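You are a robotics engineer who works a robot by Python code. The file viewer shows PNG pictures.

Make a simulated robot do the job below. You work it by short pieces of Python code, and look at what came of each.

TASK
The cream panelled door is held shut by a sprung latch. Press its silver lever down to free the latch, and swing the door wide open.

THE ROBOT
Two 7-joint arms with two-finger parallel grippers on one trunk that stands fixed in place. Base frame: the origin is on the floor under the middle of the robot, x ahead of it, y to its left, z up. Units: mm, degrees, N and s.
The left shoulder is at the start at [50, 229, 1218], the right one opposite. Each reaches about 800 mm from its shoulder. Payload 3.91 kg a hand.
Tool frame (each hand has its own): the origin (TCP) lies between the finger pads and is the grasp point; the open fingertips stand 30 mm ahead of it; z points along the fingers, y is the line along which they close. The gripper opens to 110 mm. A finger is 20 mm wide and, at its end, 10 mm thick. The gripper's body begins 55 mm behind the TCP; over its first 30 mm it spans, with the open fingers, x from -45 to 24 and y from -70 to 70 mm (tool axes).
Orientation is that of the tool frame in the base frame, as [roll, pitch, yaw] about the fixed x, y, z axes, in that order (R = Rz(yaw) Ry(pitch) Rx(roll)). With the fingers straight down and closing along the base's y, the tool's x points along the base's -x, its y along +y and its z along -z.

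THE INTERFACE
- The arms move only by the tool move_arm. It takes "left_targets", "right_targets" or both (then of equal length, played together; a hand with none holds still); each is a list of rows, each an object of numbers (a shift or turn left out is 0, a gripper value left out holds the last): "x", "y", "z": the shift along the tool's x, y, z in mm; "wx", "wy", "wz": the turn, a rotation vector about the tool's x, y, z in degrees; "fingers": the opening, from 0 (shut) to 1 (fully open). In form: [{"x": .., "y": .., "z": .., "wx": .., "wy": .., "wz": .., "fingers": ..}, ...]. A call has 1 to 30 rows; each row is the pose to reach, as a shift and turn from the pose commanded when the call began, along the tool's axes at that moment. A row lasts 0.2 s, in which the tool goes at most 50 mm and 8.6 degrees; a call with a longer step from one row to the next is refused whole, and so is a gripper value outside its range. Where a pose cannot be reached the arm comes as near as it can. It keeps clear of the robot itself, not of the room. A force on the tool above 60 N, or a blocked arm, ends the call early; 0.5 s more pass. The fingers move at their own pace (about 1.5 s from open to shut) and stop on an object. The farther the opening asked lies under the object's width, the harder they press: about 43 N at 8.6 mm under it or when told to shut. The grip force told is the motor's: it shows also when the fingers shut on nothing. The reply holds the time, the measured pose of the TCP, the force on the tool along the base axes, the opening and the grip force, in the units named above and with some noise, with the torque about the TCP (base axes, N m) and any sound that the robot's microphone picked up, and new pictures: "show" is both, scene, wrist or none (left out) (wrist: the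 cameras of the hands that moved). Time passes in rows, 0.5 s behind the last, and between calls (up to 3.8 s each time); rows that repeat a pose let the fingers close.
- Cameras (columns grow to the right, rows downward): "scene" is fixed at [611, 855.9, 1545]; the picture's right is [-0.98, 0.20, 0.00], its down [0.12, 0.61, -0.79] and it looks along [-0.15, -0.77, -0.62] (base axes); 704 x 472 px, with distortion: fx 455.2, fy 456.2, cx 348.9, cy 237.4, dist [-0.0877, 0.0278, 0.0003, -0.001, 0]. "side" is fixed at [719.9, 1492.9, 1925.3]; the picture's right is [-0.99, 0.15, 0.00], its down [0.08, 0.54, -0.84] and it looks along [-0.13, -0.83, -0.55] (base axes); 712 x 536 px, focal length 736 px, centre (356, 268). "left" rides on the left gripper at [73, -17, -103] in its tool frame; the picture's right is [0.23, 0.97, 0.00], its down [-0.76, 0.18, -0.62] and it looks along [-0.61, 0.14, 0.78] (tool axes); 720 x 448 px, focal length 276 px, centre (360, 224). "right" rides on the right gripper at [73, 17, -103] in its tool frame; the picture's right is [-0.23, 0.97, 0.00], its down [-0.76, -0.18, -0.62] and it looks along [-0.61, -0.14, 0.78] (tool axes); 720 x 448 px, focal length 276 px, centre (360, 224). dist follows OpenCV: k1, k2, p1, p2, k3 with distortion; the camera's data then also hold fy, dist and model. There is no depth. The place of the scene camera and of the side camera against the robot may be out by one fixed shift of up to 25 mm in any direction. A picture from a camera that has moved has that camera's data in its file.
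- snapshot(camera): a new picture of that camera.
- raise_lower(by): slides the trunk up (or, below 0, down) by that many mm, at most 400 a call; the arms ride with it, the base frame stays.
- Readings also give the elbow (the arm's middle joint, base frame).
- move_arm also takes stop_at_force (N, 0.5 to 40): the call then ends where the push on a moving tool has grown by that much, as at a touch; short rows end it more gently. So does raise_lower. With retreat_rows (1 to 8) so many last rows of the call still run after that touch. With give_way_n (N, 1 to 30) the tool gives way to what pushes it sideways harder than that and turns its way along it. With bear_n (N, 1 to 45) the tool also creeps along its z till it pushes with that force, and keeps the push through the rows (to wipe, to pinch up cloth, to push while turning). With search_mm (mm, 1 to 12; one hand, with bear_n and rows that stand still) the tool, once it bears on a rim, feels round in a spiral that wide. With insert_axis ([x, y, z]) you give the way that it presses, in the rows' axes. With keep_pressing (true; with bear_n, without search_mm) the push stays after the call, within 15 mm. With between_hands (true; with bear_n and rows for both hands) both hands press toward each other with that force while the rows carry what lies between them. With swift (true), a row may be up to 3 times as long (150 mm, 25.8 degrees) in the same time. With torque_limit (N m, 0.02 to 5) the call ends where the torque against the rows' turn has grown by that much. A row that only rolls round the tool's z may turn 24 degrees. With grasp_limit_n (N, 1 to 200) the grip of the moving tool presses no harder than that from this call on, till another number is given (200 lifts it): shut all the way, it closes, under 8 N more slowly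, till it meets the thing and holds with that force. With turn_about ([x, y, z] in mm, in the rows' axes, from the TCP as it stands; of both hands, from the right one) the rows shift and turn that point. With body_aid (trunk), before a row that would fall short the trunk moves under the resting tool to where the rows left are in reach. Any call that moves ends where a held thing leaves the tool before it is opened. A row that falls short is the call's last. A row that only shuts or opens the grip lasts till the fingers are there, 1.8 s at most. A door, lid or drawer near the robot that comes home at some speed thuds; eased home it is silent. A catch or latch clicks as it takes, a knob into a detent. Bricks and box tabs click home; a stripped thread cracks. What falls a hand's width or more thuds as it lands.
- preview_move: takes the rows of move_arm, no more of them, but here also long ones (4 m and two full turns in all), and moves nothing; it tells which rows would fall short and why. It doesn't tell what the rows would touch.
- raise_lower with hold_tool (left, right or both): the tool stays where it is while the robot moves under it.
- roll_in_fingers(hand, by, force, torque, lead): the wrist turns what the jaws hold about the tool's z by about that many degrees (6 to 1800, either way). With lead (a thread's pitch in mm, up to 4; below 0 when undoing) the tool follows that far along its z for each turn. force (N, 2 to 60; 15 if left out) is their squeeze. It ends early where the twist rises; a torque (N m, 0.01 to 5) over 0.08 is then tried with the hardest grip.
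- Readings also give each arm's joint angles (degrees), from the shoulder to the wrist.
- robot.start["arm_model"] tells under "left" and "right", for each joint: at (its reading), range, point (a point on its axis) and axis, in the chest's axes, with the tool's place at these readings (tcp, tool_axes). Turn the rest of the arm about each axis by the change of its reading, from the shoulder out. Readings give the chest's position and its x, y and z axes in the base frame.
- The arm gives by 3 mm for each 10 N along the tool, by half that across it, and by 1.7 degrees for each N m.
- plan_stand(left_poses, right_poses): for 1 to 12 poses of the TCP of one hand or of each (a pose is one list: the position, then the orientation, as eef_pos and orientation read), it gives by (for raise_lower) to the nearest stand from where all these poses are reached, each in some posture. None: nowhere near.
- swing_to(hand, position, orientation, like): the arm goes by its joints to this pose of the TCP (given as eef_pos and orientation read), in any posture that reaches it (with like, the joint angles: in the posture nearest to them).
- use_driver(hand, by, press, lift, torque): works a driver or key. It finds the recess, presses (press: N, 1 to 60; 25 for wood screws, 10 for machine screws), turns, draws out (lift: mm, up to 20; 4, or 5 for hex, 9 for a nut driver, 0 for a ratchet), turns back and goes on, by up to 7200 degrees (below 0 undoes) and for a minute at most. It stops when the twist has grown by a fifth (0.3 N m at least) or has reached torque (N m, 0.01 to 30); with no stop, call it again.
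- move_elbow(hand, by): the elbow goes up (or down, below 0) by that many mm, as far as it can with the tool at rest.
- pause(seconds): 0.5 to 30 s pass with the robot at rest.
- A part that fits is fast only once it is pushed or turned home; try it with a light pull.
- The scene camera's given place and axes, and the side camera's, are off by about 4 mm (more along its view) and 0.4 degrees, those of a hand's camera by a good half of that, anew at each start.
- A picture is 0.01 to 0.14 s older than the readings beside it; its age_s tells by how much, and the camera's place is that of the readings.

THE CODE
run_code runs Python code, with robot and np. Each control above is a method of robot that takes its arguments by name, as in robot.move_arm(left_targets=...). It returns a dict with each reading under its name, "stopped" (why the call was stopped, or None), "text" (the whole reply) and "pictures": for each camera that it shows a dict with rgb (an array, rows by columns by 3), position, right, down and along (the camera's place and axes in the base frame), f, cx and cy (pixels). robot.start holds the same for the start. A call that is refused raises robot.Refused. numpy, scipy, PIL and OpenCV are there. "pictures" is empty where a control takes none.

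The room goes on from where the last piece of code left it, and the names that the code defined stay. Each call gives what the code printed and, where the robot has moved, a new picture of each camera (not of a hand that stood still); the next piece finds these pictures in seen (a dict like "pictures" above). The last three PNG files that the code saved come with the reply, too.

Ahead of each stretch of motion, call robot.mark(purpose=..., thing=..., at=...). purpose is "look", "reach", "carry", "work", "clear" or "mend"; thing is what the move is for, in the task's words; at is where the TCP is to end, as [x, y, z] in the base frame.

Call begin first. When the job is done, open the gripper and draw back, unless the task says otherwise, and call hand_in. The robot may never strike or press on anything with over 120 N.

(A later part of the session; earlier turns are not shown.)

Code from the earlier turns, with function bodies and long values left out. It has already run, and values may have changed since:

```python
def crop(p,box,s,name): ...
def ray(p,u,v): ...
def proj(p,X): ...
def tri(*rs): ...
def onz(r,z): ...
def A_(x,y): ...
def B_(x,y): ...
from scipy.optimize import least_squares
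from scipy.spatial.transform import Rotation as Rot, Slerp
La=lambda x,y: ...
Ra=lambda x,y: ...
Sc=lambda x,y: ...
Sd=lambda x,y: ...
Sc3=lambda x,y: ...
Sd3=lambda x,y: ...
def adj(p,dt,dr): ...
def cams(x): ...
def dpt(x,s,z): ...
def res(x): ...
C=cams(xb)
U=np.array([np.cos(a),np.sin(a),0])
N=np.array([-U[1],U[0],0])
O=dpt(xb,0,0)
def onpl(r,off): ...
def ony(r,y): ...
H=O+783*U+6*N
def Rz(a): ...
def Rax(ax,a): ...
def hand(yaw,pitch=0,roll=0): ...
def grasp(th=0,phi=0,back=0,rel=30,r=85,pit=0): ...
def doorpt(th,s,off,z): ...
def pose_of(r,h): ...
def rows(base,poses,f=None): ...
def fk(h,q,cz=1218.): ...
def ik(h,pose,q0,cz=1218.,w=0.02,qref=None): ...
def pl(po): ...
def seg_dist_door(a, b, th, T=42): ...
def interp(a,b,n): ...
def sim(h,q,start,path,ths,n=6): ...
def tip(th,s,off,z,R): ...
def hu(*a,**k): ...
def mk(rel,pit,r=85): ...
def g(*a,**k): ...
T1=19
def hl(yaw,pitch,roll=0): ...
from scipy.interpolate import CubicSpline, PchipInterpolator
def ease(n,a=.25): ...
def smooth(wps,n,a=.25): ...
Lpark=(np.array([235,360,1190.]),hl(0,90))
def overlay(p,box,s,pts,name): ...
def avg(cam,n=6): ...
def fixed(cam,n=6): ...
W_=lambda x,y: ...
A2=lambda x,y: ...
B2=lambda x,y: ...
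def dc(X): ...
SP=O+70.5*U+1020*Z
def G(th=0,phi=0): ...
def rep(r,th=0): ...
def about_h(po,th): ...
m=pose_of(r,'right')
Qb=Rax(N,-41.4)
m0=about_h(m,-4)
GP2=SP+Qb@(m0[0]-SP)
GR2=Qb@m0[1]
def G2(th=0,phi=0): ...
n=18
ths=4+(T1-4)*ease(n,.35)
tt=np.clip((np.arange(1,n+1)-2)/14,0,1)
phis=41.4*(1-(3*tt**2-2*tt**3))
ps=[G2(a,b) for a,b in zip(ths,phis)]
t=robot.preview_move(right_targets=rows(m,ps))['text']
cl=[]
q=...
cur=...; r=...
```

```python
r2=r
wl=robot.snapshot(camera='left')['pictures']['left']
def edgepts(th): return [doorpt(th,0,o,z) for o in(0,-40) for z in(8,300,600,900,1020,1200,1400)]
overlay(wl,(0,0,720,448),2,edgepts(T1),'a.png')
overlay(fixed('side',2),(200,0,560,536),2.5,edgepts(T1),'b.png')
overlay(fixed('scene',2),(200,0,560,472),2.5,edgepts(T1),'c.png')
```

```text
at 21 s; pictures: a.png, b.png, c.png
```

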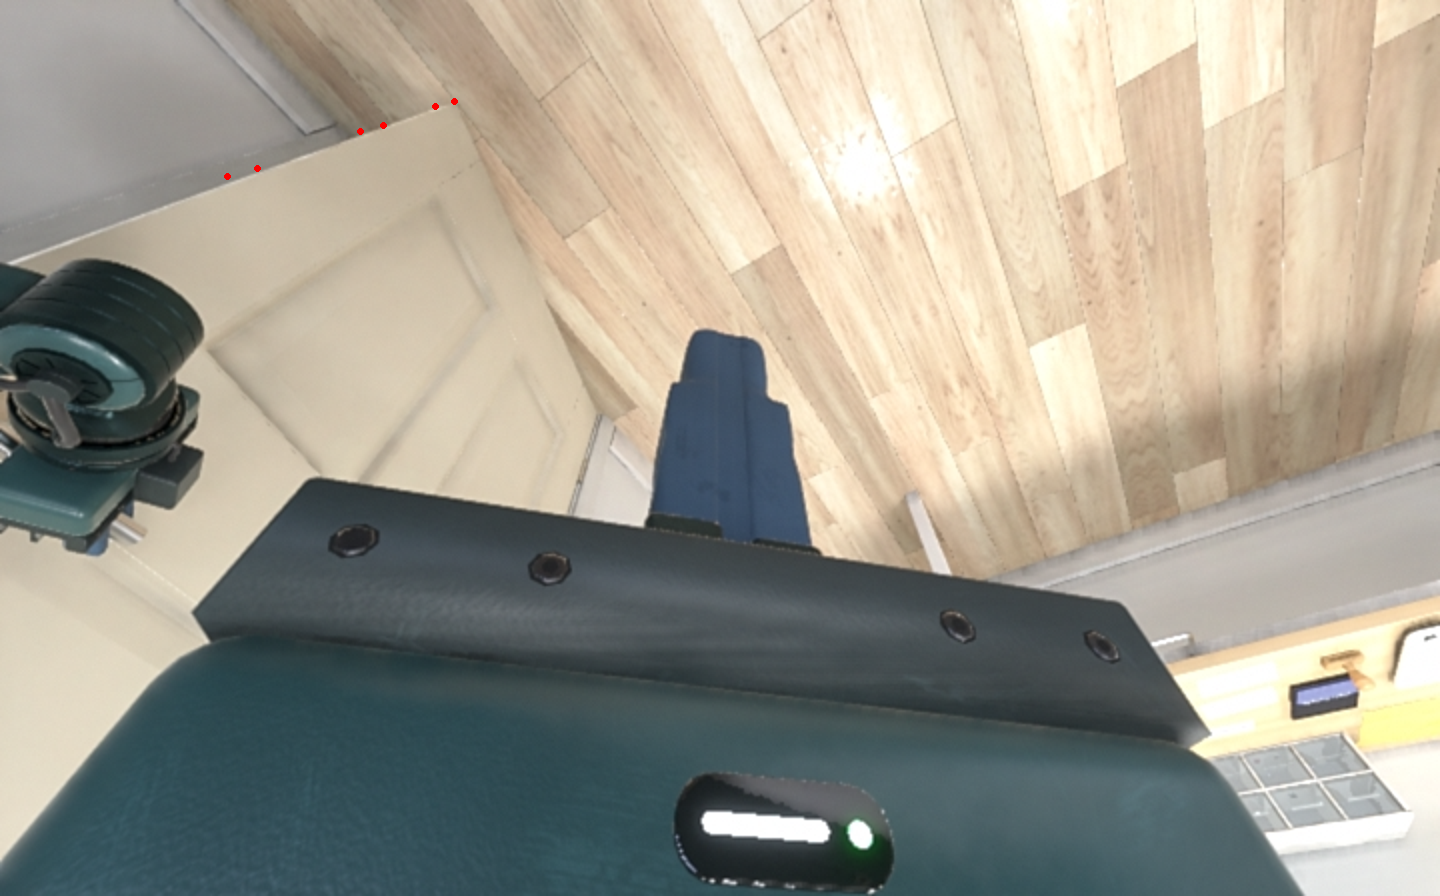

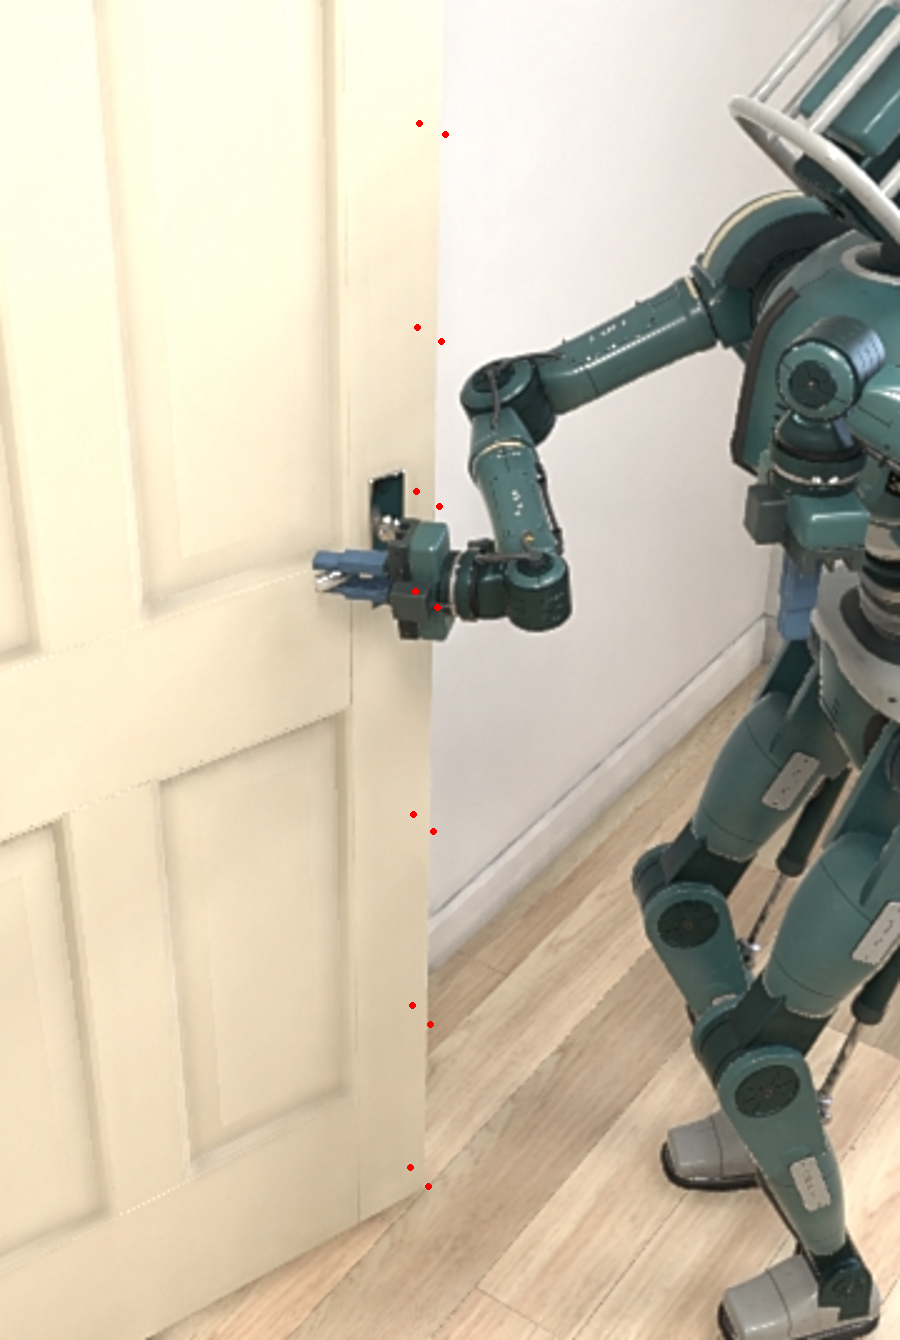

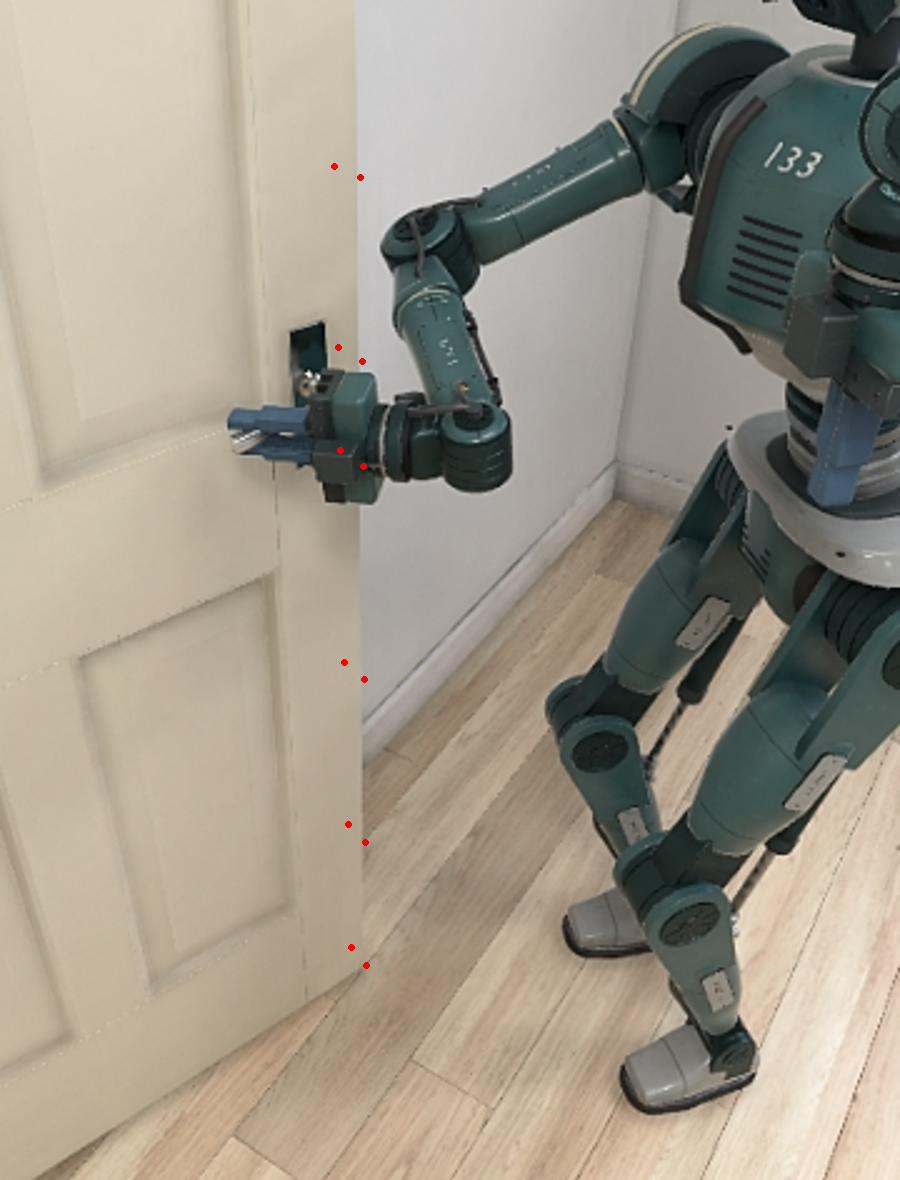

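```python
import itertools
def handpts(po,w,h='right'):
    cy=17 if h=='right' else -17
    L=[(x,sg*y,z) for x in(-10,10) for y in(w/2,w/2+13) for sg in(-1,1) for z in(30,15,0,-20,-40,-55)]
    L+=list(itertools.product((-45,-10,24),(-70,-35,0,35,70),(-55,-85,-115)))
    L+=list(itertools.product((55,91),(cy-18,cy+18),(-85,-121)))
    return po[0]+np.array(L)@po[1].T
def clear(po,w,th,h='right'):
    X=handpts(po,w,h);D=Rz(-th);u=D@U;n=D@N;Y=X-doorpt(th,0,0,0);s=Y@u;d=Y@n;z=X[:,2]
    slab=np.hypot(np.maximum(2-s,0),np.maximum(np.maximum(d,-42-d),0)).min()
    def lev(N0):
        a=np.sqrt((s-np.clip(s,70,180))**2+(d-N0)**2+(z-1021)**2)
        b=np.sqrt((s-70)**2+(d-np.clip(d,min(N0,0),max(N0,0)))**2+(z-1021)**2)
        return min(a.min(),b.min())-9
    return np.array([slab,lev(57),lev(-99),((X-O)@N).min()])
wps=[cur,(doorpt(T1,85,76,1021),hand(-19)),(doorpt(T1,5,74,1027),hand(-4,-6)),(doorpt(T1,-50,35,1058),hand(11,-19)),(doorpt(T1,-58,-20,1090),hand(23,-28)),(doorpt(T1,-40,-74,1113),hand(36,-30))]
n=15
ps=smooth(wps,n)
fs=[]
q=np.array(r['right_joint angles'])
for po in ps:
    s=(po[0]-doorpt(T1,0,0,0))@(Rz(-T1)@U);fs.append(.5 if s>0 else 0.)
    q,e=ik('right',po,q,w=.05);pts=fk('right',q)[2]
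    print(po[0],round(s),fs[-1],clear(po,55,T1),round(seg_dist_door(pts[3],pts[5],T1)),q.round(),round(e,1))
RW=rows(cur,[cur]+ps,[.5]+fs)
t=robot.preview_move(right_targets=RW)['text'];print(t)
if 'every row' in t and min(clear(po,55,T1).min() for po in ps)>10:
    robot.mark(purpose='reach',thing='cream panelled door',at=[float(v) for v in ps[-1][0]])
    r=robot.move_arm(right_targets=RW);print(r['text']);cur=ps[-1]
```

```text
[ 526.7  -24.9 1020.1] 149 0.5 [ 28.3  15.8  73.2 228.9] 80 [  65.    6.  -97.   91.  -18. -113.    5.] 0.0
[ 513.   -26.7 1020.3] 136 0.5 [ 33.1  16.1  75.  237.7] 89 [  63.    7.  -96.   94.  -21. -114.    5.] 0.0
[ 490.2  -30.4 1020.5] 114 0.5 [ 40.5  16.9  65.2 251.8] 108 [  57.    9.  -93.  100.  -31. -114.    1.] 0.0
[ 458.4  -38.5 1021.1] 82 0.5 [ 48.1  18.5  52.3 269.4] 133 [  52.   13.  -93.  108.  -39. -114.   -1.] 0.0
[ 425.2  -52.6 1022.3] 46 0.5 [ 51.2  16.7  48.5 282.6] 158 [  52.   18.  -98.  117.  -44. -114.   -0.] 0.0
[ 396.3  -70.4 1025.7] 12 0.5 [ 49.3  24.5  55.5 290.3] 185 [  52.   25. -104.  125.  -50. -111.    1.] 0.0
[ 375.3  -89.6 1032.8] -15 0.0 [ 42.8  42.7  65.2 291.6] 210 [  54.   32. -111.  131.  -57. -108.    4.] 0.0
[ 362.9 -109.9 1043.4] -35 0.0 [ 32.1  57.4  70.9 286.1] 228 [  56.   39. -116.  134.  -65. -103.    8.] 0.0
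[ 358.5 -132.2 1056.7] -49 0.0 [ 21.2  67.9  74.8 270.9] 237 [  59.   47. -121.  136.  -72.  -98.   14.] 0.0
[ 361.5 -156.6 1071.7] -57 0.0 [ 18.1  77.3  78.7 239.3] 233 [  64.   55. -124.  136.  -79.  -91.   24.] 0.0
[ 372.  -181.3 1086.6] -59 0.0 [ 14.8  84.8  84.5 202.7] 227 [  69.   64. -126.  134.  -85.  -84.   36.] 0.0
[ 388.6 -202.5 1099. ] -53 0.0 [  9.7  91.5  87.1 165.9] 219 [  75.   70. -127.  131.  -91.  -76.   50.] 0.0
[ 403.3 -216.5 1106.9] -46 0.0 [  4.1  97.5  86.5 139.1] 213 [  79.   74. -126.  128.  -95.  -70.   60.] 0.0
[ 412.7 -224.7 1111.5] -42 0.0 [ 11.3 102.1  86.4 123. ] 211 [  81.   75. -126.  125.  -98.  -68.   67.] 0.0
[ 415.8 -227.5 1113. ] -40 0.0 [ 14.4 103.8  86.4 117.6] 211 [  82.   75. -126.  124.  -99.  -67.   69.] 0.0
every row is in reach
at 21 s; pictures: scene, side
```

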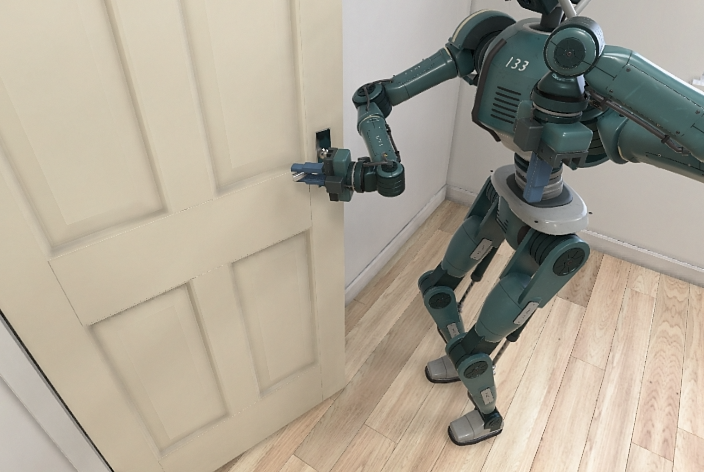

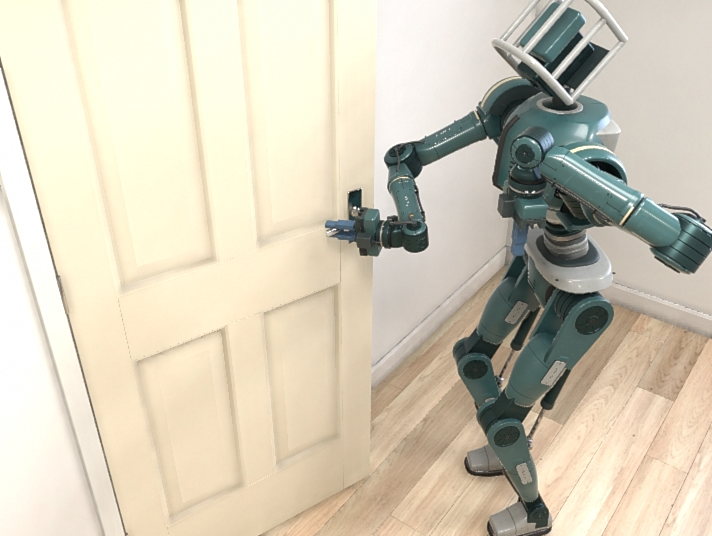

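```python
wps=[cur,(doorpt(T1,85,76,1021),hand(-18)),(doorpt(T1,5,74,1027),hand(-3,-6)),(doorpt(T1,-54,35,1056),hand(12,-19)),(doorpt(T1,-66,-22,1086),hand(24,-28)),(doorpt(T1,-48,-80,1110),hand(37,-30))]
ps=smooth(wps,15);fs=[];ws=[];wd=55
q=np.array(r['right_joint angles'])
for i,po in enumerate(ps):
    s=(po[0]-doorpt(T1,0,0,0))@(Rz(-T1)@U);fs.append(.5 if s>0 else 0.)
    if i>=3 and fs[i-3]==0: wd=max(0,wd-14)
    ws.append(wd)
cl=np.array([clear(po,w_,T1) for po,w_ in zip(ps,ws)]);print(cl.min(0))
RW=rows(cur,[cur]+ps,[.5]+fs)
t=robot.preview_move(right_targets=RW)['text'];print(t)
if 'every row' in t and cl.min()>12:
    robot.mark(purpose='reach',thing='cream panelled door',at=[float(v) for v in ps[-1][0]])
    r=robot.move_arm(right_targets=RW);print(r['text']);cur=ps[-1]
```

```text
[ 24.1  15.8  48.7 113.3]
every row is in reach
time: 25.1
left_eef_pos: [234.3, 360.7, 1192.6]
left_orientation: [-179.9, 0.0, -180.0]
left_force: [-0.2, -0.7, -0.5]
left_ft_torque: [0.0, 0.0, -0.02]
left_width: 0.2
left_grip_force: 26.1
left_joint angles: [52.8, 102.0, -16.9, 133.1, -58.1, 110.1, -138.4]
left_elbow: [13.9, 531.4, 1266.7]
right_eef_pos: [409.9, -235.5, 1110.9]
right_orientation: [-60.4, -0.2, -53.0]
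right_force: [1.1, 1.2, -1.1]
right_ft_torque: [0.01, -0.07, 0.01]
right_width: 0.0
right_grip_force: 30.4
right_joint angles: [62.0, 79.4, -104.4, 123.9, -104.5, -62.0, 73.5]
right_elbow: [115.5, -529.7, 1178.2]
right joints allow a turn about the tool's z of: [100.0, -240.0]
trunk travel left (down, up): [-437.0, 66.0]
chest position: [-0.5, 0.8, 1217.6]
chest axes: [[1.0, 0.0, 0.0], [0.0, 1.0, 0.0], [0.0, 0.0, 1.0]]
at 25 s; pictures: scene, right, side
```

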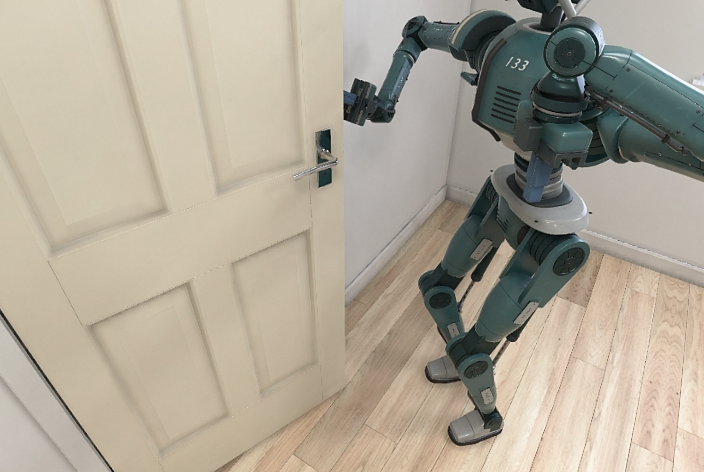

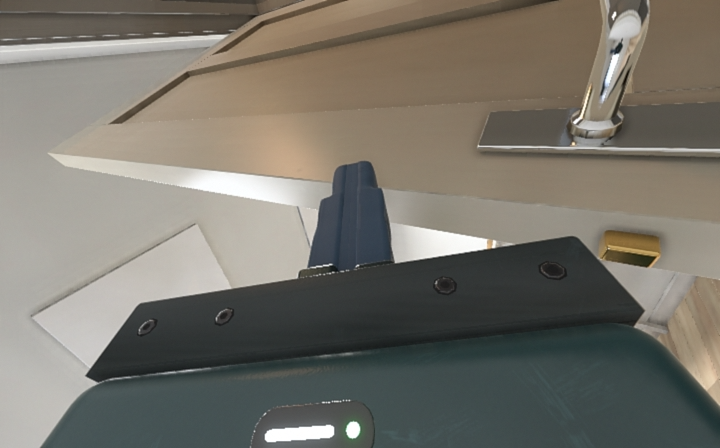

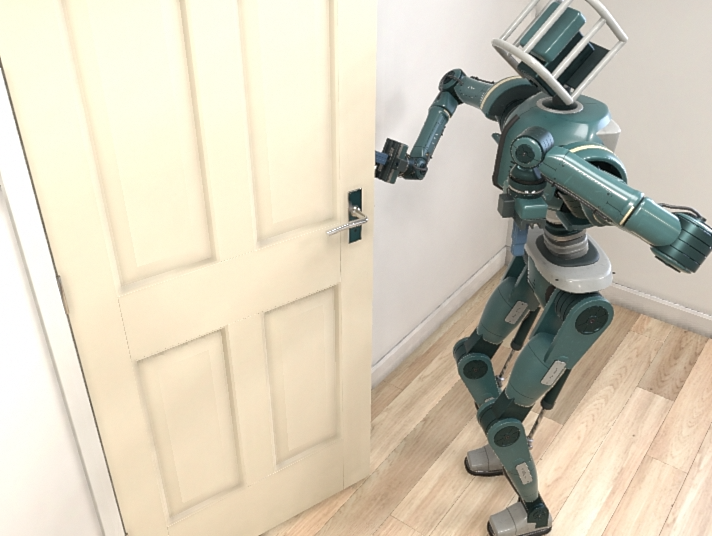

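```python
w2=seen['right']
def on_s(rr,th,s0):
    o,d=rr;u=Rz(-th)@U;n=Rz(-th)@N;o0=doorpt(th,0,0,0);X=o+d*((o0+s0*u-o)@u)/(d@u);return (X-o0)@n,X[2]
for uv in[(460,198),(600,214),(300,179),(460,233),(700,273)]: print(uv,np.round(on_s(ray(w2,*uv),T1,3),1))
TH=38.
def push(th,s,gap,z,R):
    n=Rz(-th)@N
    cs=np.array([(x,y,30) for x in(-10,10) for y in(-10,10)])@R.T
    ext=(cs@n).max()-30*R[:,2]@n
    return doorpt(th,s,-TH-gap-ext,z)-30*R[:,2],R
yawf=PchipInterpolator([19,30,45,60],[50,58,70,82]);pitf=PchipInterpolator([19,30,45,60],[-28,-25,-16,-10])
def RP(th,gap=0): return push(th,36,gap,1140,hand(float(yawf(th)),float(pitf(th))))
appr=smooth([cur,push(T1,18,17,1136,hand(45,-29)),RP(T1,2)],6,.4)
ths=T1+(60-T1)*ease(24,.35)
ps=appr+[RP(a) for a in ths]
q=np.array(r['right_joint angles'])
for po,th in zip(ps,[T1]*6+list(ths)):
    q,e=ik('right',po,q,w=.05);pts=fk('right',q)[2]
    print('%.1f'%th,po[0],clear(po,0,th),round(seg_dist_door(pts[3],pts[5],th)),q.round(),round(e,1),round(min(np.linalg.norm(a-b) for a in handpts(po,0) for b in handpts(Lpark,0,'left')[::3])))
print(robot.preview_move(right_targets=rows(cur,ps))['text'])
```

```text
(460, 198) [ -42.2 1078.9]
(600, 214) [ -41.3 1014.6]
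(300, 179) [ -44.9 1205.2]
(460, 233) [  -7.9 1080.6]
(700, 273) [ -7.9 969.5]
19.0 [ 414.9 -234.6 1111.1] [ 27.1 131.7 113.  111.2] 217 [  62.   78. -104.  123. -105.  -62.   75.] 0.0 536
19.0 [ 425.3 -229.  1114.5] [ 20.8 122.5 100.7 105.3] 207 [  64.   77. -104.  121. -106.  -60.   78.] 0.0 532
19.0 [ 440.1 -218.8 1119.5] [ 16.  108.5  82.3  98.2] 192 [  66.   75. -103.  118. -107.  -57.   82.] 0.0 525
19.0 [ 450.6 -205.9 1123.4] [ 7.3 96.3 67.  94.7] 178 [  68.   73. -103.  116. -109.  -55.   87.] 0.0 515
19.0 [ 455.3 -196.6 1125.3] [ 0.  89.4 58.9 93.8] 169 [  69.   71. -102.  115. -111.  -54.   89.] 0.0 507
19.0 [ 456.7 -193.5 1125.9] [ 0.  87.1 56.3 93.7] 166 [  69.   71. -102.  115. -111.  -53.   90.] 0.0 504
19.2 [ 454.8 -189.9 1125.9] [ 0.  86.8 56.2 97.3] 166 [  69.   70. -102.  115. -111.  -53.   89.] 0.0 500
19.6 [ 451.8 -184.8 1126. ] [  0.   87.5  55.8 102.5] 166 [  69.   70. -102.  116. -111.  -53.   88.] 0.0 494
20.4 [ 447. -176. 1126.] [  0.   88.6  55.1 111.1] 167 [  69.   70. -102.  117. -110.  -52.   87.] 0.0 484
21.5 [ 440.4 -163.7 1126.1] [  0.   90.1  54.2 123.2] 168 [  69.   69. -102.  119. -109.  -51.   85.] 0.0 471
22.9 [ 432.2 -147.7 1126.3] [  0.   91.3  53.1 138.5] 170 [  68.   68. -102.  121. -108.  -50.   82.] 0.0 453
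24.6 [ 422.8 -127.8 1126.5] [  0.   92.9  51.7 157.1] 172 [  68.   66. -102.  123. -106.  -49.   79.] 0.0 431
26.7 [ 412.5 -103.9 1126.8] [  0.   94.9  50.  178.7] 175 [  67.   63. -102.  125. -103.  -47.   74.] 0.0 406
29.0 [ 401.7  -75.7 1127.1] [  0.   97.1  48.1 203.3] 178 [  66.   59. -101.  126. -100.  -45.   69.] 0.0 376
31.6 [ 391.   -43.6 1127.7] [  0.   99.6  45.8 230.3] 182 [  66.   55. -101.  127.  -95.  -43.   63.] 0.0 343
34.2 [ 381.8  -10.9 1128.3] [  0.  102.6  43.9 256.4] 186 [  66.   49. -100.  128.  -89.  -41.   56.] 0.0 309
36.9 [ 374.2   22.3 1129.2] [  0.  105.7  42.2 281.8] 191 [  66.   44. -100.  128.  -82.  -39.   50.] 0.0 277
39.5 [ 368.3   56.  1130.1] [  0.  108.6  40.5 306.4] 196 [  68.   38. -100.  126.  -75.  -38.   44.] 0.0 245
42.1 [ 364.    90.1 1130.9] [  0.  109.3  38.6 330.2] 200 [  69.   32. -100.  124.  -68.  -37.   39.] 0.0 214
44.8 [ 361.5  124.5 1131.7] [  0.  108.7  36.4 353.3] 203 [  71.   25. -100.  120.  -63.  -36.   37.] 0.0 185
47.4 [ 360.6  159.2 1132.3] [  0.  108.1  34.  375.5] 207 [  73.   19. -100.  116.  -60.  -35.   36.] 0.0 160
50.0 [ 361.4  193.9 1132.9] [  0.  107.5  31.8 396.9] 210 [  74.   13. -100.  110.  -58.  -33.   37.] 0.0 139
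52.3 [ 363.5  225.  1133.4] [  0.  107.   30.  415.1] 212 [ 74.   8. -99. 105. -57. -30.  38.] 0.0 128
54.4 [ 366.5  252.  1133.8] [  0.  106.6  28.7 430.2] 214 [ 74.   3. -98.  99. -58. -27.  40.] 0.0 113
56.1 [ 369.7  274.7 1134.1] [  0.  106.2  27.9 442.5] 214 [ 74.  -0. -97.  94. -60. -24.  43.] 0.0 96
57.5 [ 372.8  292.5 1134.4] [  0.  106.2  27.7 451.9] 214 [ 73.  -3. -96.  90. -63. -21.  46.] 0.0 85
58.6 [ 375.4  306.2 1134.6] [  0.  106.   27.7 458.8] 214 [ 73.  -6. -94.  86. -67. -18.  49.] 0.0 78
59.4 [ 377.5  316.  1134.7] [  0.  105.9  27.7 463.7] 214 [ 72.  -8. -93.  83. -70. -16.  52.] 0.0 75
59.8 [ 378.8  321.9 1134.8] [  0.  105.8  27.8 466.6] 214 [ 71.  -9. -92.  81. -73. -15.  54.] 0.0 73
60.0 [ 379.2  323.8 1134.8] [  0.  105.8  27.8 467.6] 214 [ 71.  -9. -92.  81. -74. -15.  55.] 0.0 73
every row is in reach
at 25 s; pictures: scene, side
```

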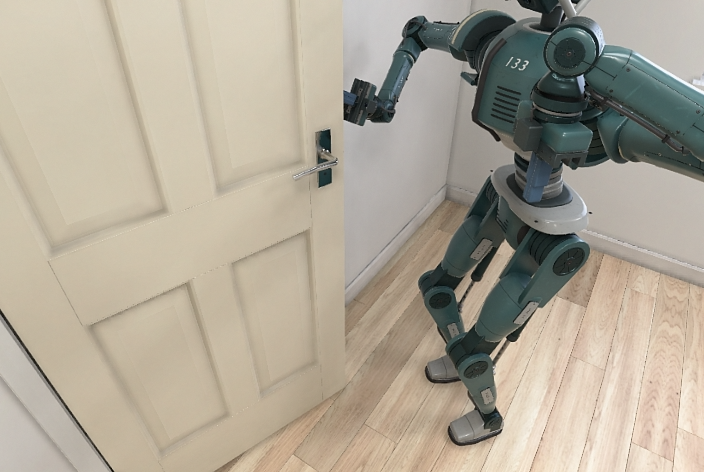

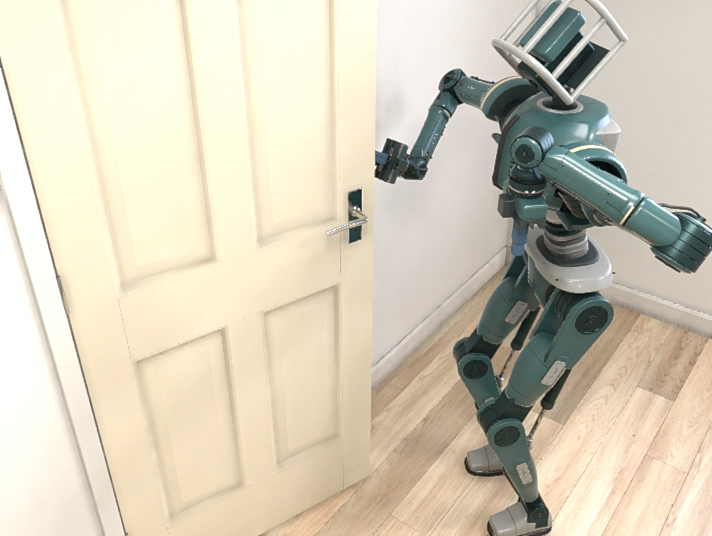

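```python
TH=42.
appr=smooth([cur,push(T1,18,15,1136,hand(45,-29)),RP(T1,1)],5,.4)
robot.mark(purpose='reach',thing='cream panelled door',at=[float(v) for v in appr[-1][0]])
r=robot.move_arm(right_targets=rows(cur,appr));cur=appr[-1]
print(r['stopped'],r['right_force'])
if r['stopped'] is None:
    ps=[RP(a) for a in T1+(60-T1)*ease(30,.3)]
    robot.mark(purpose='work',thing='cream panelled door',at=[float(v) for v in ps[-1][0]])
    r=robot.move_arm(right_targets=rows(cur,ps));cur=ps[-1];print(r['text'])
```

```text
None [-0.1, -0.6, 1.1]
time: 32.8
left_eef_pos: [234.2, 360.8, 1192.5]
left_orientation: [-179.9, 0.0, -180.0]
left_force: [-0.3, 0.6, 0.4]
left_ft_torque: [0.02, 0.03, -0.03]
left_width: 0.2
left_grip_force: 26.3
left_joint angles: [52.8, 102.0, -16.9, 133.1, -58.1, 110.1, -138.4]
left_elbow: [17.2, 534.8, 1266.5]
right_eef_pos: [379.0, 321.2, 1134.1]
right_orientation: [-80.2, 0.4, -8.3]
right_force: [1.2, 0.3, -0.1]
right_ft_torque: [-0.03, 0.01, -0.01]
right_width: 0.0
right_grip_force: 30.9
right_joint angles: [70.8, -8.5, -92.0, 81.4, -71.7, -14.6, 52.6]
right_elbow: [336.1, -162.9, 1119.7]
right joints allow a turn about the tool's z of: [300.0, -260.0]
trunk travel left (down, up): [-437.0, 66.0]
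chest position: [0.7, -0.3, 1217.1]
chest axes: [[1.0, 0.0, 0.0], [0.0, 1.0, 0.0], [0.0, 0.0, 1.0]]
at 33 s; pictures: scene, right, side
```

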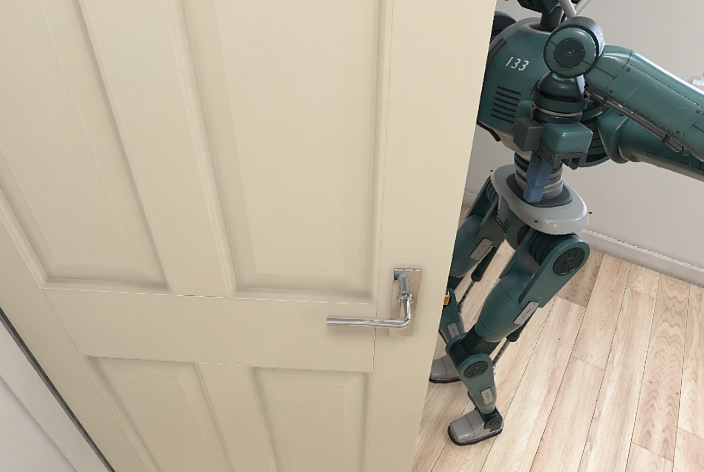

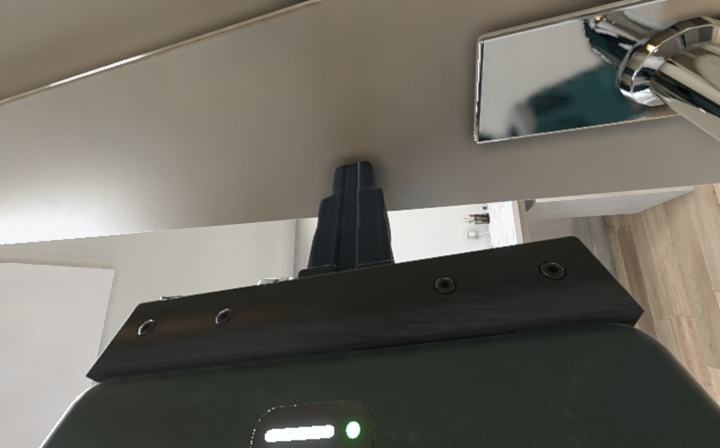

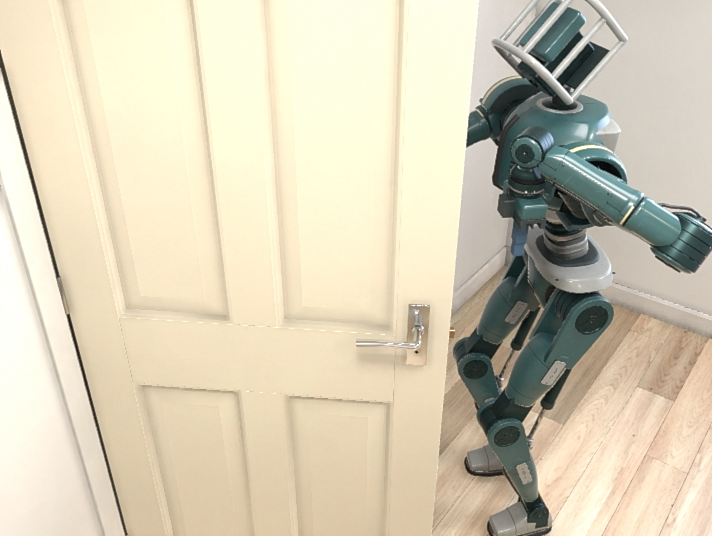

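```python
def ang(obs):
    f=lambda t:np.concatenate([proj(C[c],doorpt(t[0],*X))-np.array(uv) for c,X,uv in obs])
    s=least_squares(f,[60.]);return s.x,s.fun
print(ang([('scene',(70.5,56,1020),(407,323)),('scene',(183,57,1017),(328,320)),('side',(70.5,56,1020),(416,346)),('side',(183,57,1017),(356,343))]))
def bodyclear(po,th):
    L=list(itertools.product(np.linspace(-45,24,5),np.linspace(-70,70,9),(-55,-85,-115)))+list(itertools.product((55,91),(-35,1),(-85,-121)))
    X=po[0]+np.array(L)@po[1].T;D=Rz(-th);Y=X-doorpt(th,0,0,0);s=Y@(D@U);d=Y@(D@N)
    return np.hypot(np.maximum(2-s,0),np.maximum(np.maximum(d,-42-d),0)).min()
Rback=(np.array([355,70,1105.]),hand(72,-12))
for y0,p0 in((35,55),(45,52),(52,52)):
    yl=PchipInterpolator([60,70,80,90],[y0,y0+2,48,45]);pl_=PchipInterpolator([60,70,80,90],[p0,39,29,20])
    def LP(th,gap=0): return push(th,36,gap,1190,hl(float(yl(th)),float(pl_(th))))
    la=smooth([Lpark,(np.array([305,322,1200.]),hl(y0*.55,72)),LP(60,12),LP(60,1)],12,.35)
    lths=list(np.linspace(62,90,15));lpz=[LP(a) for a in lths]
    ra=smooth([cur,Rback],12,.3)
    print(y0,p0,robot.preview_move(left_targets=rows(Lpark,[Lpark]*2+la+lpz),right_targets=rows(cur,ra+[Rback]*17))['text'])
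    print(np.round([bodyclear(x,t) for x,t in zip(la+lpz,[60]*12+lths)]),np.round([clear(x,0,60,'left')[0] for x in la]))
    q=np.array(r['left_joint angles']);cl=[]
    for i,(x,t) in enumerate(zip(la+lpz,[60]*12+lths)):
        q,e=ik('left',x,q,w=.05);pts=fk('left',q)[2];cl.append(seg_dist_door(pts[3],pts[5],t))
        if i in(11,18,26):print('  ',q.round(),pts[5])
    print(min(cl))
```

```text
(array([59.7]), array([-2.3, -0.7, -0.2,  1.3, -0.1, -0.7,  0.8,  0. ]))
35 55 every row is in reach
[69. 64. 57. 47. 38. 30. 27. 27. 21. 14.  4.  0.  7. 13. 20. 25. 31. 36.
 41. 46. 50. 54. 57. 60. 63. 66. 68.] [69. 64. 57. 47. 38. 33. 27. 29. 26. 14.  3.  0.]
   [111.  72. -76. 134. -98. 113. -91.] [ 276.2  266.3 1370.2]
   [ 104.   93.  -83.  125. -131.   88. -113.] [ 299.3  398.2 1314.9]
   [  97.   83.  -89.   84. -148.   53. -117.] [ 404.2  551.6 1265.2]
106.33457184079411
45 52 every row is in reach
[69. 64. 56. 46. 36. 31. 34. 40. 37. 27. 15. 11. 16. 21. 26. 31. 36. 40.
 44. 47. 51. 54. 57. 60. 63. 65. 68.] [69. 64. 56. 46. 36. 35. 34. 38. 31. 17.  4.  0.]
   [125.  68. -93. 134. -98. 113. -78.] [ 284.   243.7 1363.3]
   [ 121.   90. -101.  124. -133.   94. -107.] [ 313.6  385.2 1315.4]
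   [ 113.   83. -107.   84. -147.   52. -115.] [ 404.2  551.6 1265.2]
107.73929748825793
52 52 every row is in reach
[69. 64. 57. 46. 36. 33. 38. 45. 44. 33. 20. 15. 20. 25. 30. 35. 39. 43.
 46. 49. 51. 54. 57. 60. 63. 65. 68.] [69. 64. 57. 46. 36. 34. 37. 40. 33. 19.  5.  0.]
   [ 131.   64. -102.  132.  -96.  114.  -71.] [ 296.6  233.4 1363.3]
   [ 129.   86. -110.  123. -134.   98. -102.] [ 325.3  376.2 1315.4]
   [ 121.   82. -117.   84. -146.   51. -114.] [ 404.2  551.6 1265.2]
102.31868035597722
at 33 s; pictures: scene, side
```

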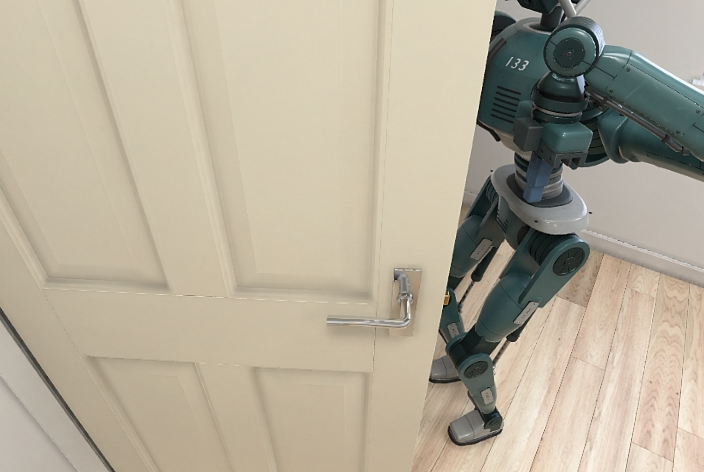

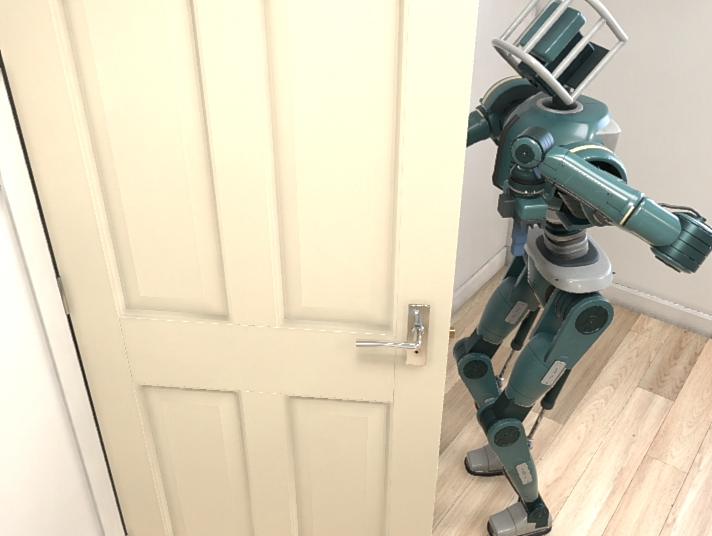

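```python
yl=PchipInterpolator([59,70,80,90],[45,46,46,45]);pl_=PchipInterpolator([59,70,80,90],[47,37,28,20])
def LP(th,gap=0): return push(th,36,gap,1195,hl(float(yl(th)),float(pl_(th))))
T2=59.7
la=smooth([Lpark,(np.array([305,320,1202.]),hl(25,69)),LP(T2,13),LP(T2,1)],12,.35)
lths=T2+(89-T2)*ease(28,.4);lpz=[LP(a) for a in lths]
ra=smooth([cur,Rback],12,.3)
t=robot.preview_move(left_targets=rows(Lpark,[Lpark]*3+la+lpz[1::2]),right_targets=rows(cur,ra+[Rback]*17))['text'];print(t)
bc=[bodyclear(x,T2) for x in la];print(np.round(bc))
if 'every row' in t and min(bc)>12:
    robot.mark(purpose='reach',thing='cream panelled door',at=[float(v) for v in la[-1][0]])
    r=robot.move_arm(left_targets=rows(Lpark,[Lpark]*3+la),right_targets=rows(cur,ra+[Rback]*3));cur=Rback;curL=la[-1]
    print(r['text'],curL[0])
    if r['stopped'] is None and np.linalg.norm(np.array(r['left_eef_pos'])-curL[0])<8:
        robot.mark(purpose='work',thing='cream panelled door',at=[float(v) for v in lpz[-1][0]])
        r=robot.move_arm(left_targets=rows(curL,lpz));curL=lpz[-1];print(r['text'],curL[0])
```

```text
every row is in reach
[68. 63. 56. 46. 36. 34. 39. 48. 46. 36. 24. 19.]
Traceback (most recent call last):
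  File "code25", line 12, in <module>
    r=robot.move_arm(left_targets=rows(Lpark,[Lpark]*3+la),right_targets=rows(cur,ra+[Rback]*3));cur=Rback;curL=la[-1]
Refused: row 9 steps farther than a row can; nothing moved
at 33 s; pictures: scene, side
```

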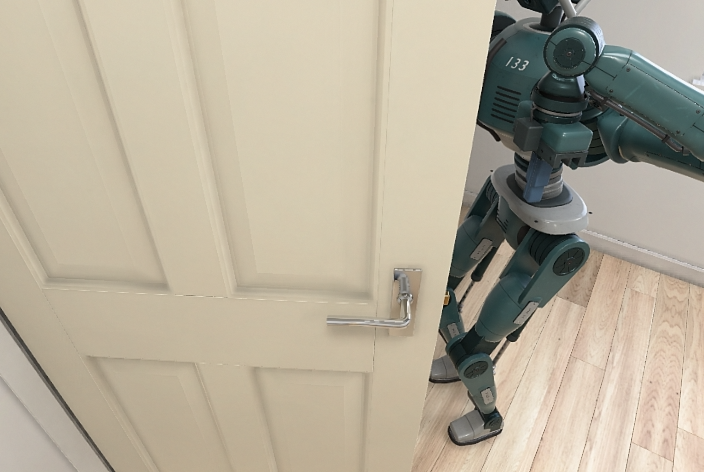

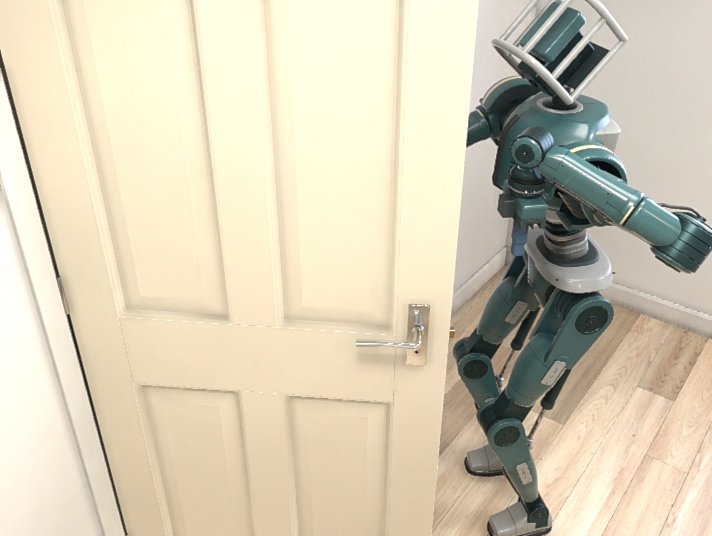

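```python
la=smooth([Lpark,(np.array([305,320,1202.]),hl(25,69)),LP(T2,13),LP(T2,1)],14,.33)
robot.mark(purpose='reach',thing='cream panelled door',at=[float(v) for v in la[-1][0]])
r=robot.move_arm(left_targets=rows(Lpark,[Lpark]*2+la),right_targets=rows(cur,ra+[Rback]*4));cur=Rback;curL=la[-1]
print(r['text'],curL[0])
if r['stopped'] is None and np.linalg.norm(np.array(r['left_eef_pos'])-curL[0])<8:
    robot.mark(purpose='work',thing='cream panelled door',at=[float(v) for v in lpz[-1][0]])
    r=robot.move_arm(left_targets=rows(curL,lpz));curL=lpz[-1];print(r['text'],curL[0])
```

```text
Traceback (most recent call last):
  File "code26", line 4, in <module>
    r=robot.move_arm(left_targets=rows(Lpark,[Lpark]*2+la),right_targets=rows(cur,ra+[Rback]*4));cur=Rback;curL=la[-1]
Refused: row 10 steps farther than a row can; nothing moved
at 33 s; pictures: scene, side
```

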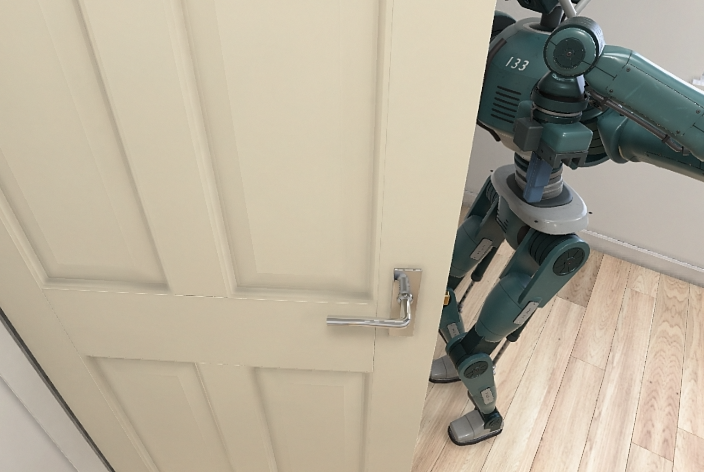

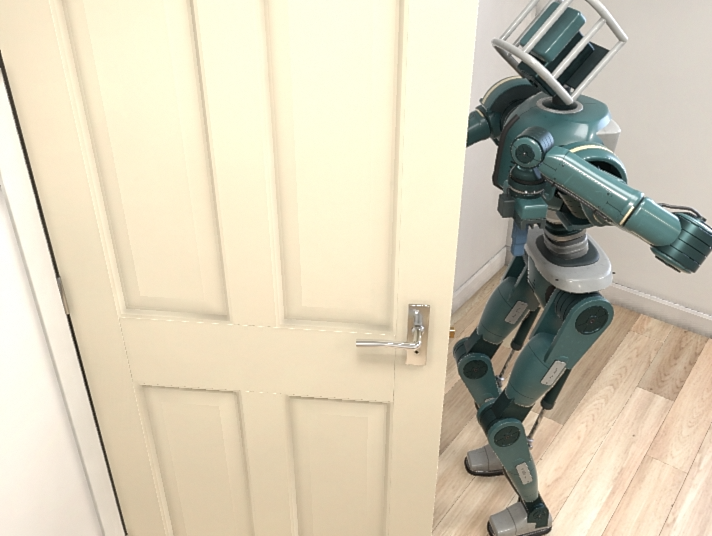

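```python
def steps(start,ps):
    L=[start]+list(ps)
    return max(np.linalg.norm(b[0]-a[0]) for a,b in zip(L,L[1:])),max(np.degrees(Rot.from_matrix(a[1].T@b[1]).magnitude()) for a,b in zip(L,L[1:]))
print('before',steps(Lpark,la),steps(cur,ra))
sl=Slerp([0,1],Rot.from_matrix([Lpark[1],la[-1][1]]))
la=[(p,sl(min(t,1)).as_matrix()) for (p,_),t in zip(la,ease(14,.33))]
st=steps(Lpark,la);bc=[bodyclear(x,T2) for x in la]
print(st,steps(la[-1],lpz),np.round(bc),np.round([clear(x,0,T2,'left')[0] for x in la]))
t=robot.preview_move(left_targets=rows(Lpark,[Lpark]*2+la+lpz[1::2]),right_targets=rows(cur,ra+[Rback]*18))['text'];print(t)
if 'every row' in t and min(bc)>12 and st[1]<8.3:
    robot.mark(purpose='reach',thing='cream panelled door',at=[float(v) for v in la[-1][0]])
    r=robot.move_arm(left_targets=rows(Lpark,[Lpark]*2+la),right_targets=rows(cur,ra+[Rback]*4));cur=Rback;curL=la[-1]
    print(r['text'],curL[0])
    if r['stopped'] is None and np.linalg.norm(np.array(r['left_eef_pos'])-curL[0])<8:
        robot.mark(purpose='work',thing='cream panelled door',at=[float(v) for v in lpz[-1][0]])
        r=robot.move_arm(left_targets=rows(curL,lpz));curL=lpz[-1];print(r['text'],curL[0])
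```

```text
before (np.float64(21.853784698492458), np.float64(8.98798485118328)) (np.float64(29.936869393087512), np.float64(1.2076035294552618))
(np.float64(21.853784698492458), np.float64(6.582570046421908)) (np.float64(22.927798832725223), np.float64(1.5991593487276476)) [68. 65. 59. 52. 43. 38. 34. 35. 38. 39. 35. 29. 22. 19.] [68. 65. 59. 52. 43. 38. 35. 33. 39. 38. 28. 15.  3.  0.]
every row is in reach
time: 36.4
left_eef_pos: [363.0, 322.4, 1217.6]
left_orientation: [-180.0, 43.5, -135.1]
left_force: [0.0, 0.6, 0.1]
left_ft_torque: [0.0, 0.02, 0.02]
left_width: 0.2
left_grip_force: 26.2
left_joint angles: [-3.0, 133.3, 27.0, 137.1, -88.7, 81.4, -72.9]
left_elbow: [78.0, 447.8, 1435.0]
right_eef_pos: [355.4, 71.7, 1104.7]
right_orientation: [-78.5, 0.2, -17.8]
right_force: [-0.1, 0.1, 0.8]
right_ft_torque: [0.03, 0.04, -0.02]
right_width: 0.0
right_grip_force: 30.5
right_joint angles: [69.2, 37.3, -100.6, 125.5, -72.5, -28.0, 45.1]
right_elbow: [289.9, -399.8, 1120.9]
left joints allow a turn about the tool's z of: [100.0, -240.0]
right joints allow a turn about the tool's z of: [310.0, -240.0]
trunk travel left (down, up): [-437.0, 66.0]
chest position: [0.1, -0.0, 1216.5]
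chest axes: [[1.0, 0.0, 0.0001], [0.0, 1.0, -0.0001], [-0.0001, 0.0001, 1.0]] [ 364.6  321.6 1216.7]
time: 42.2
left_eef_pos: [522.4, 669.8, 1207.5]
left_orientation: [179.9, 69.1, -135.0]
left_force: [-0.1, 0.2, -0.1]
left_ft_torque: [0.02, -0.04, 0.0]
left_width: 0.2
left_grip_force: 26.7
left_joint angles: [-16.2, 109.6, 6.9, 86.7, -139.2, 44.5, -99.4]
left_elbow: [99.5, 523.3, 1315.5]
right_eef_pos: [355.5, 71.5, 1104.7]
right_orientation: [-78.5, 0.2, -17.8]
right_force: [0.3, -0.2, 0.8]
right_ft_torque: [0.01, 0.01, -0.01]
right_width: 0.0
right_grip_force: 30.3
right_joint angles: [69.1, 37.3, -100.6, 125.4, -72.6, -28.0, 45.1]
right_elbow: [289.9, -399.8, 1120.9]
left joints allow a turn about the tool's z of: [130.0, -280.0]
trunk travel left (down, up): [-437.0, 66.0]
chest position: [0.2, -0.1, 1216.8]
chest axes: [[1.0, 0.0, 0.0], [0.0, 1.0, 0.0], [0.0, 0.0, 1.0]] [ 521.9  667.8 1205.6]
at 42 s; pictures: scene, right, left, side
```

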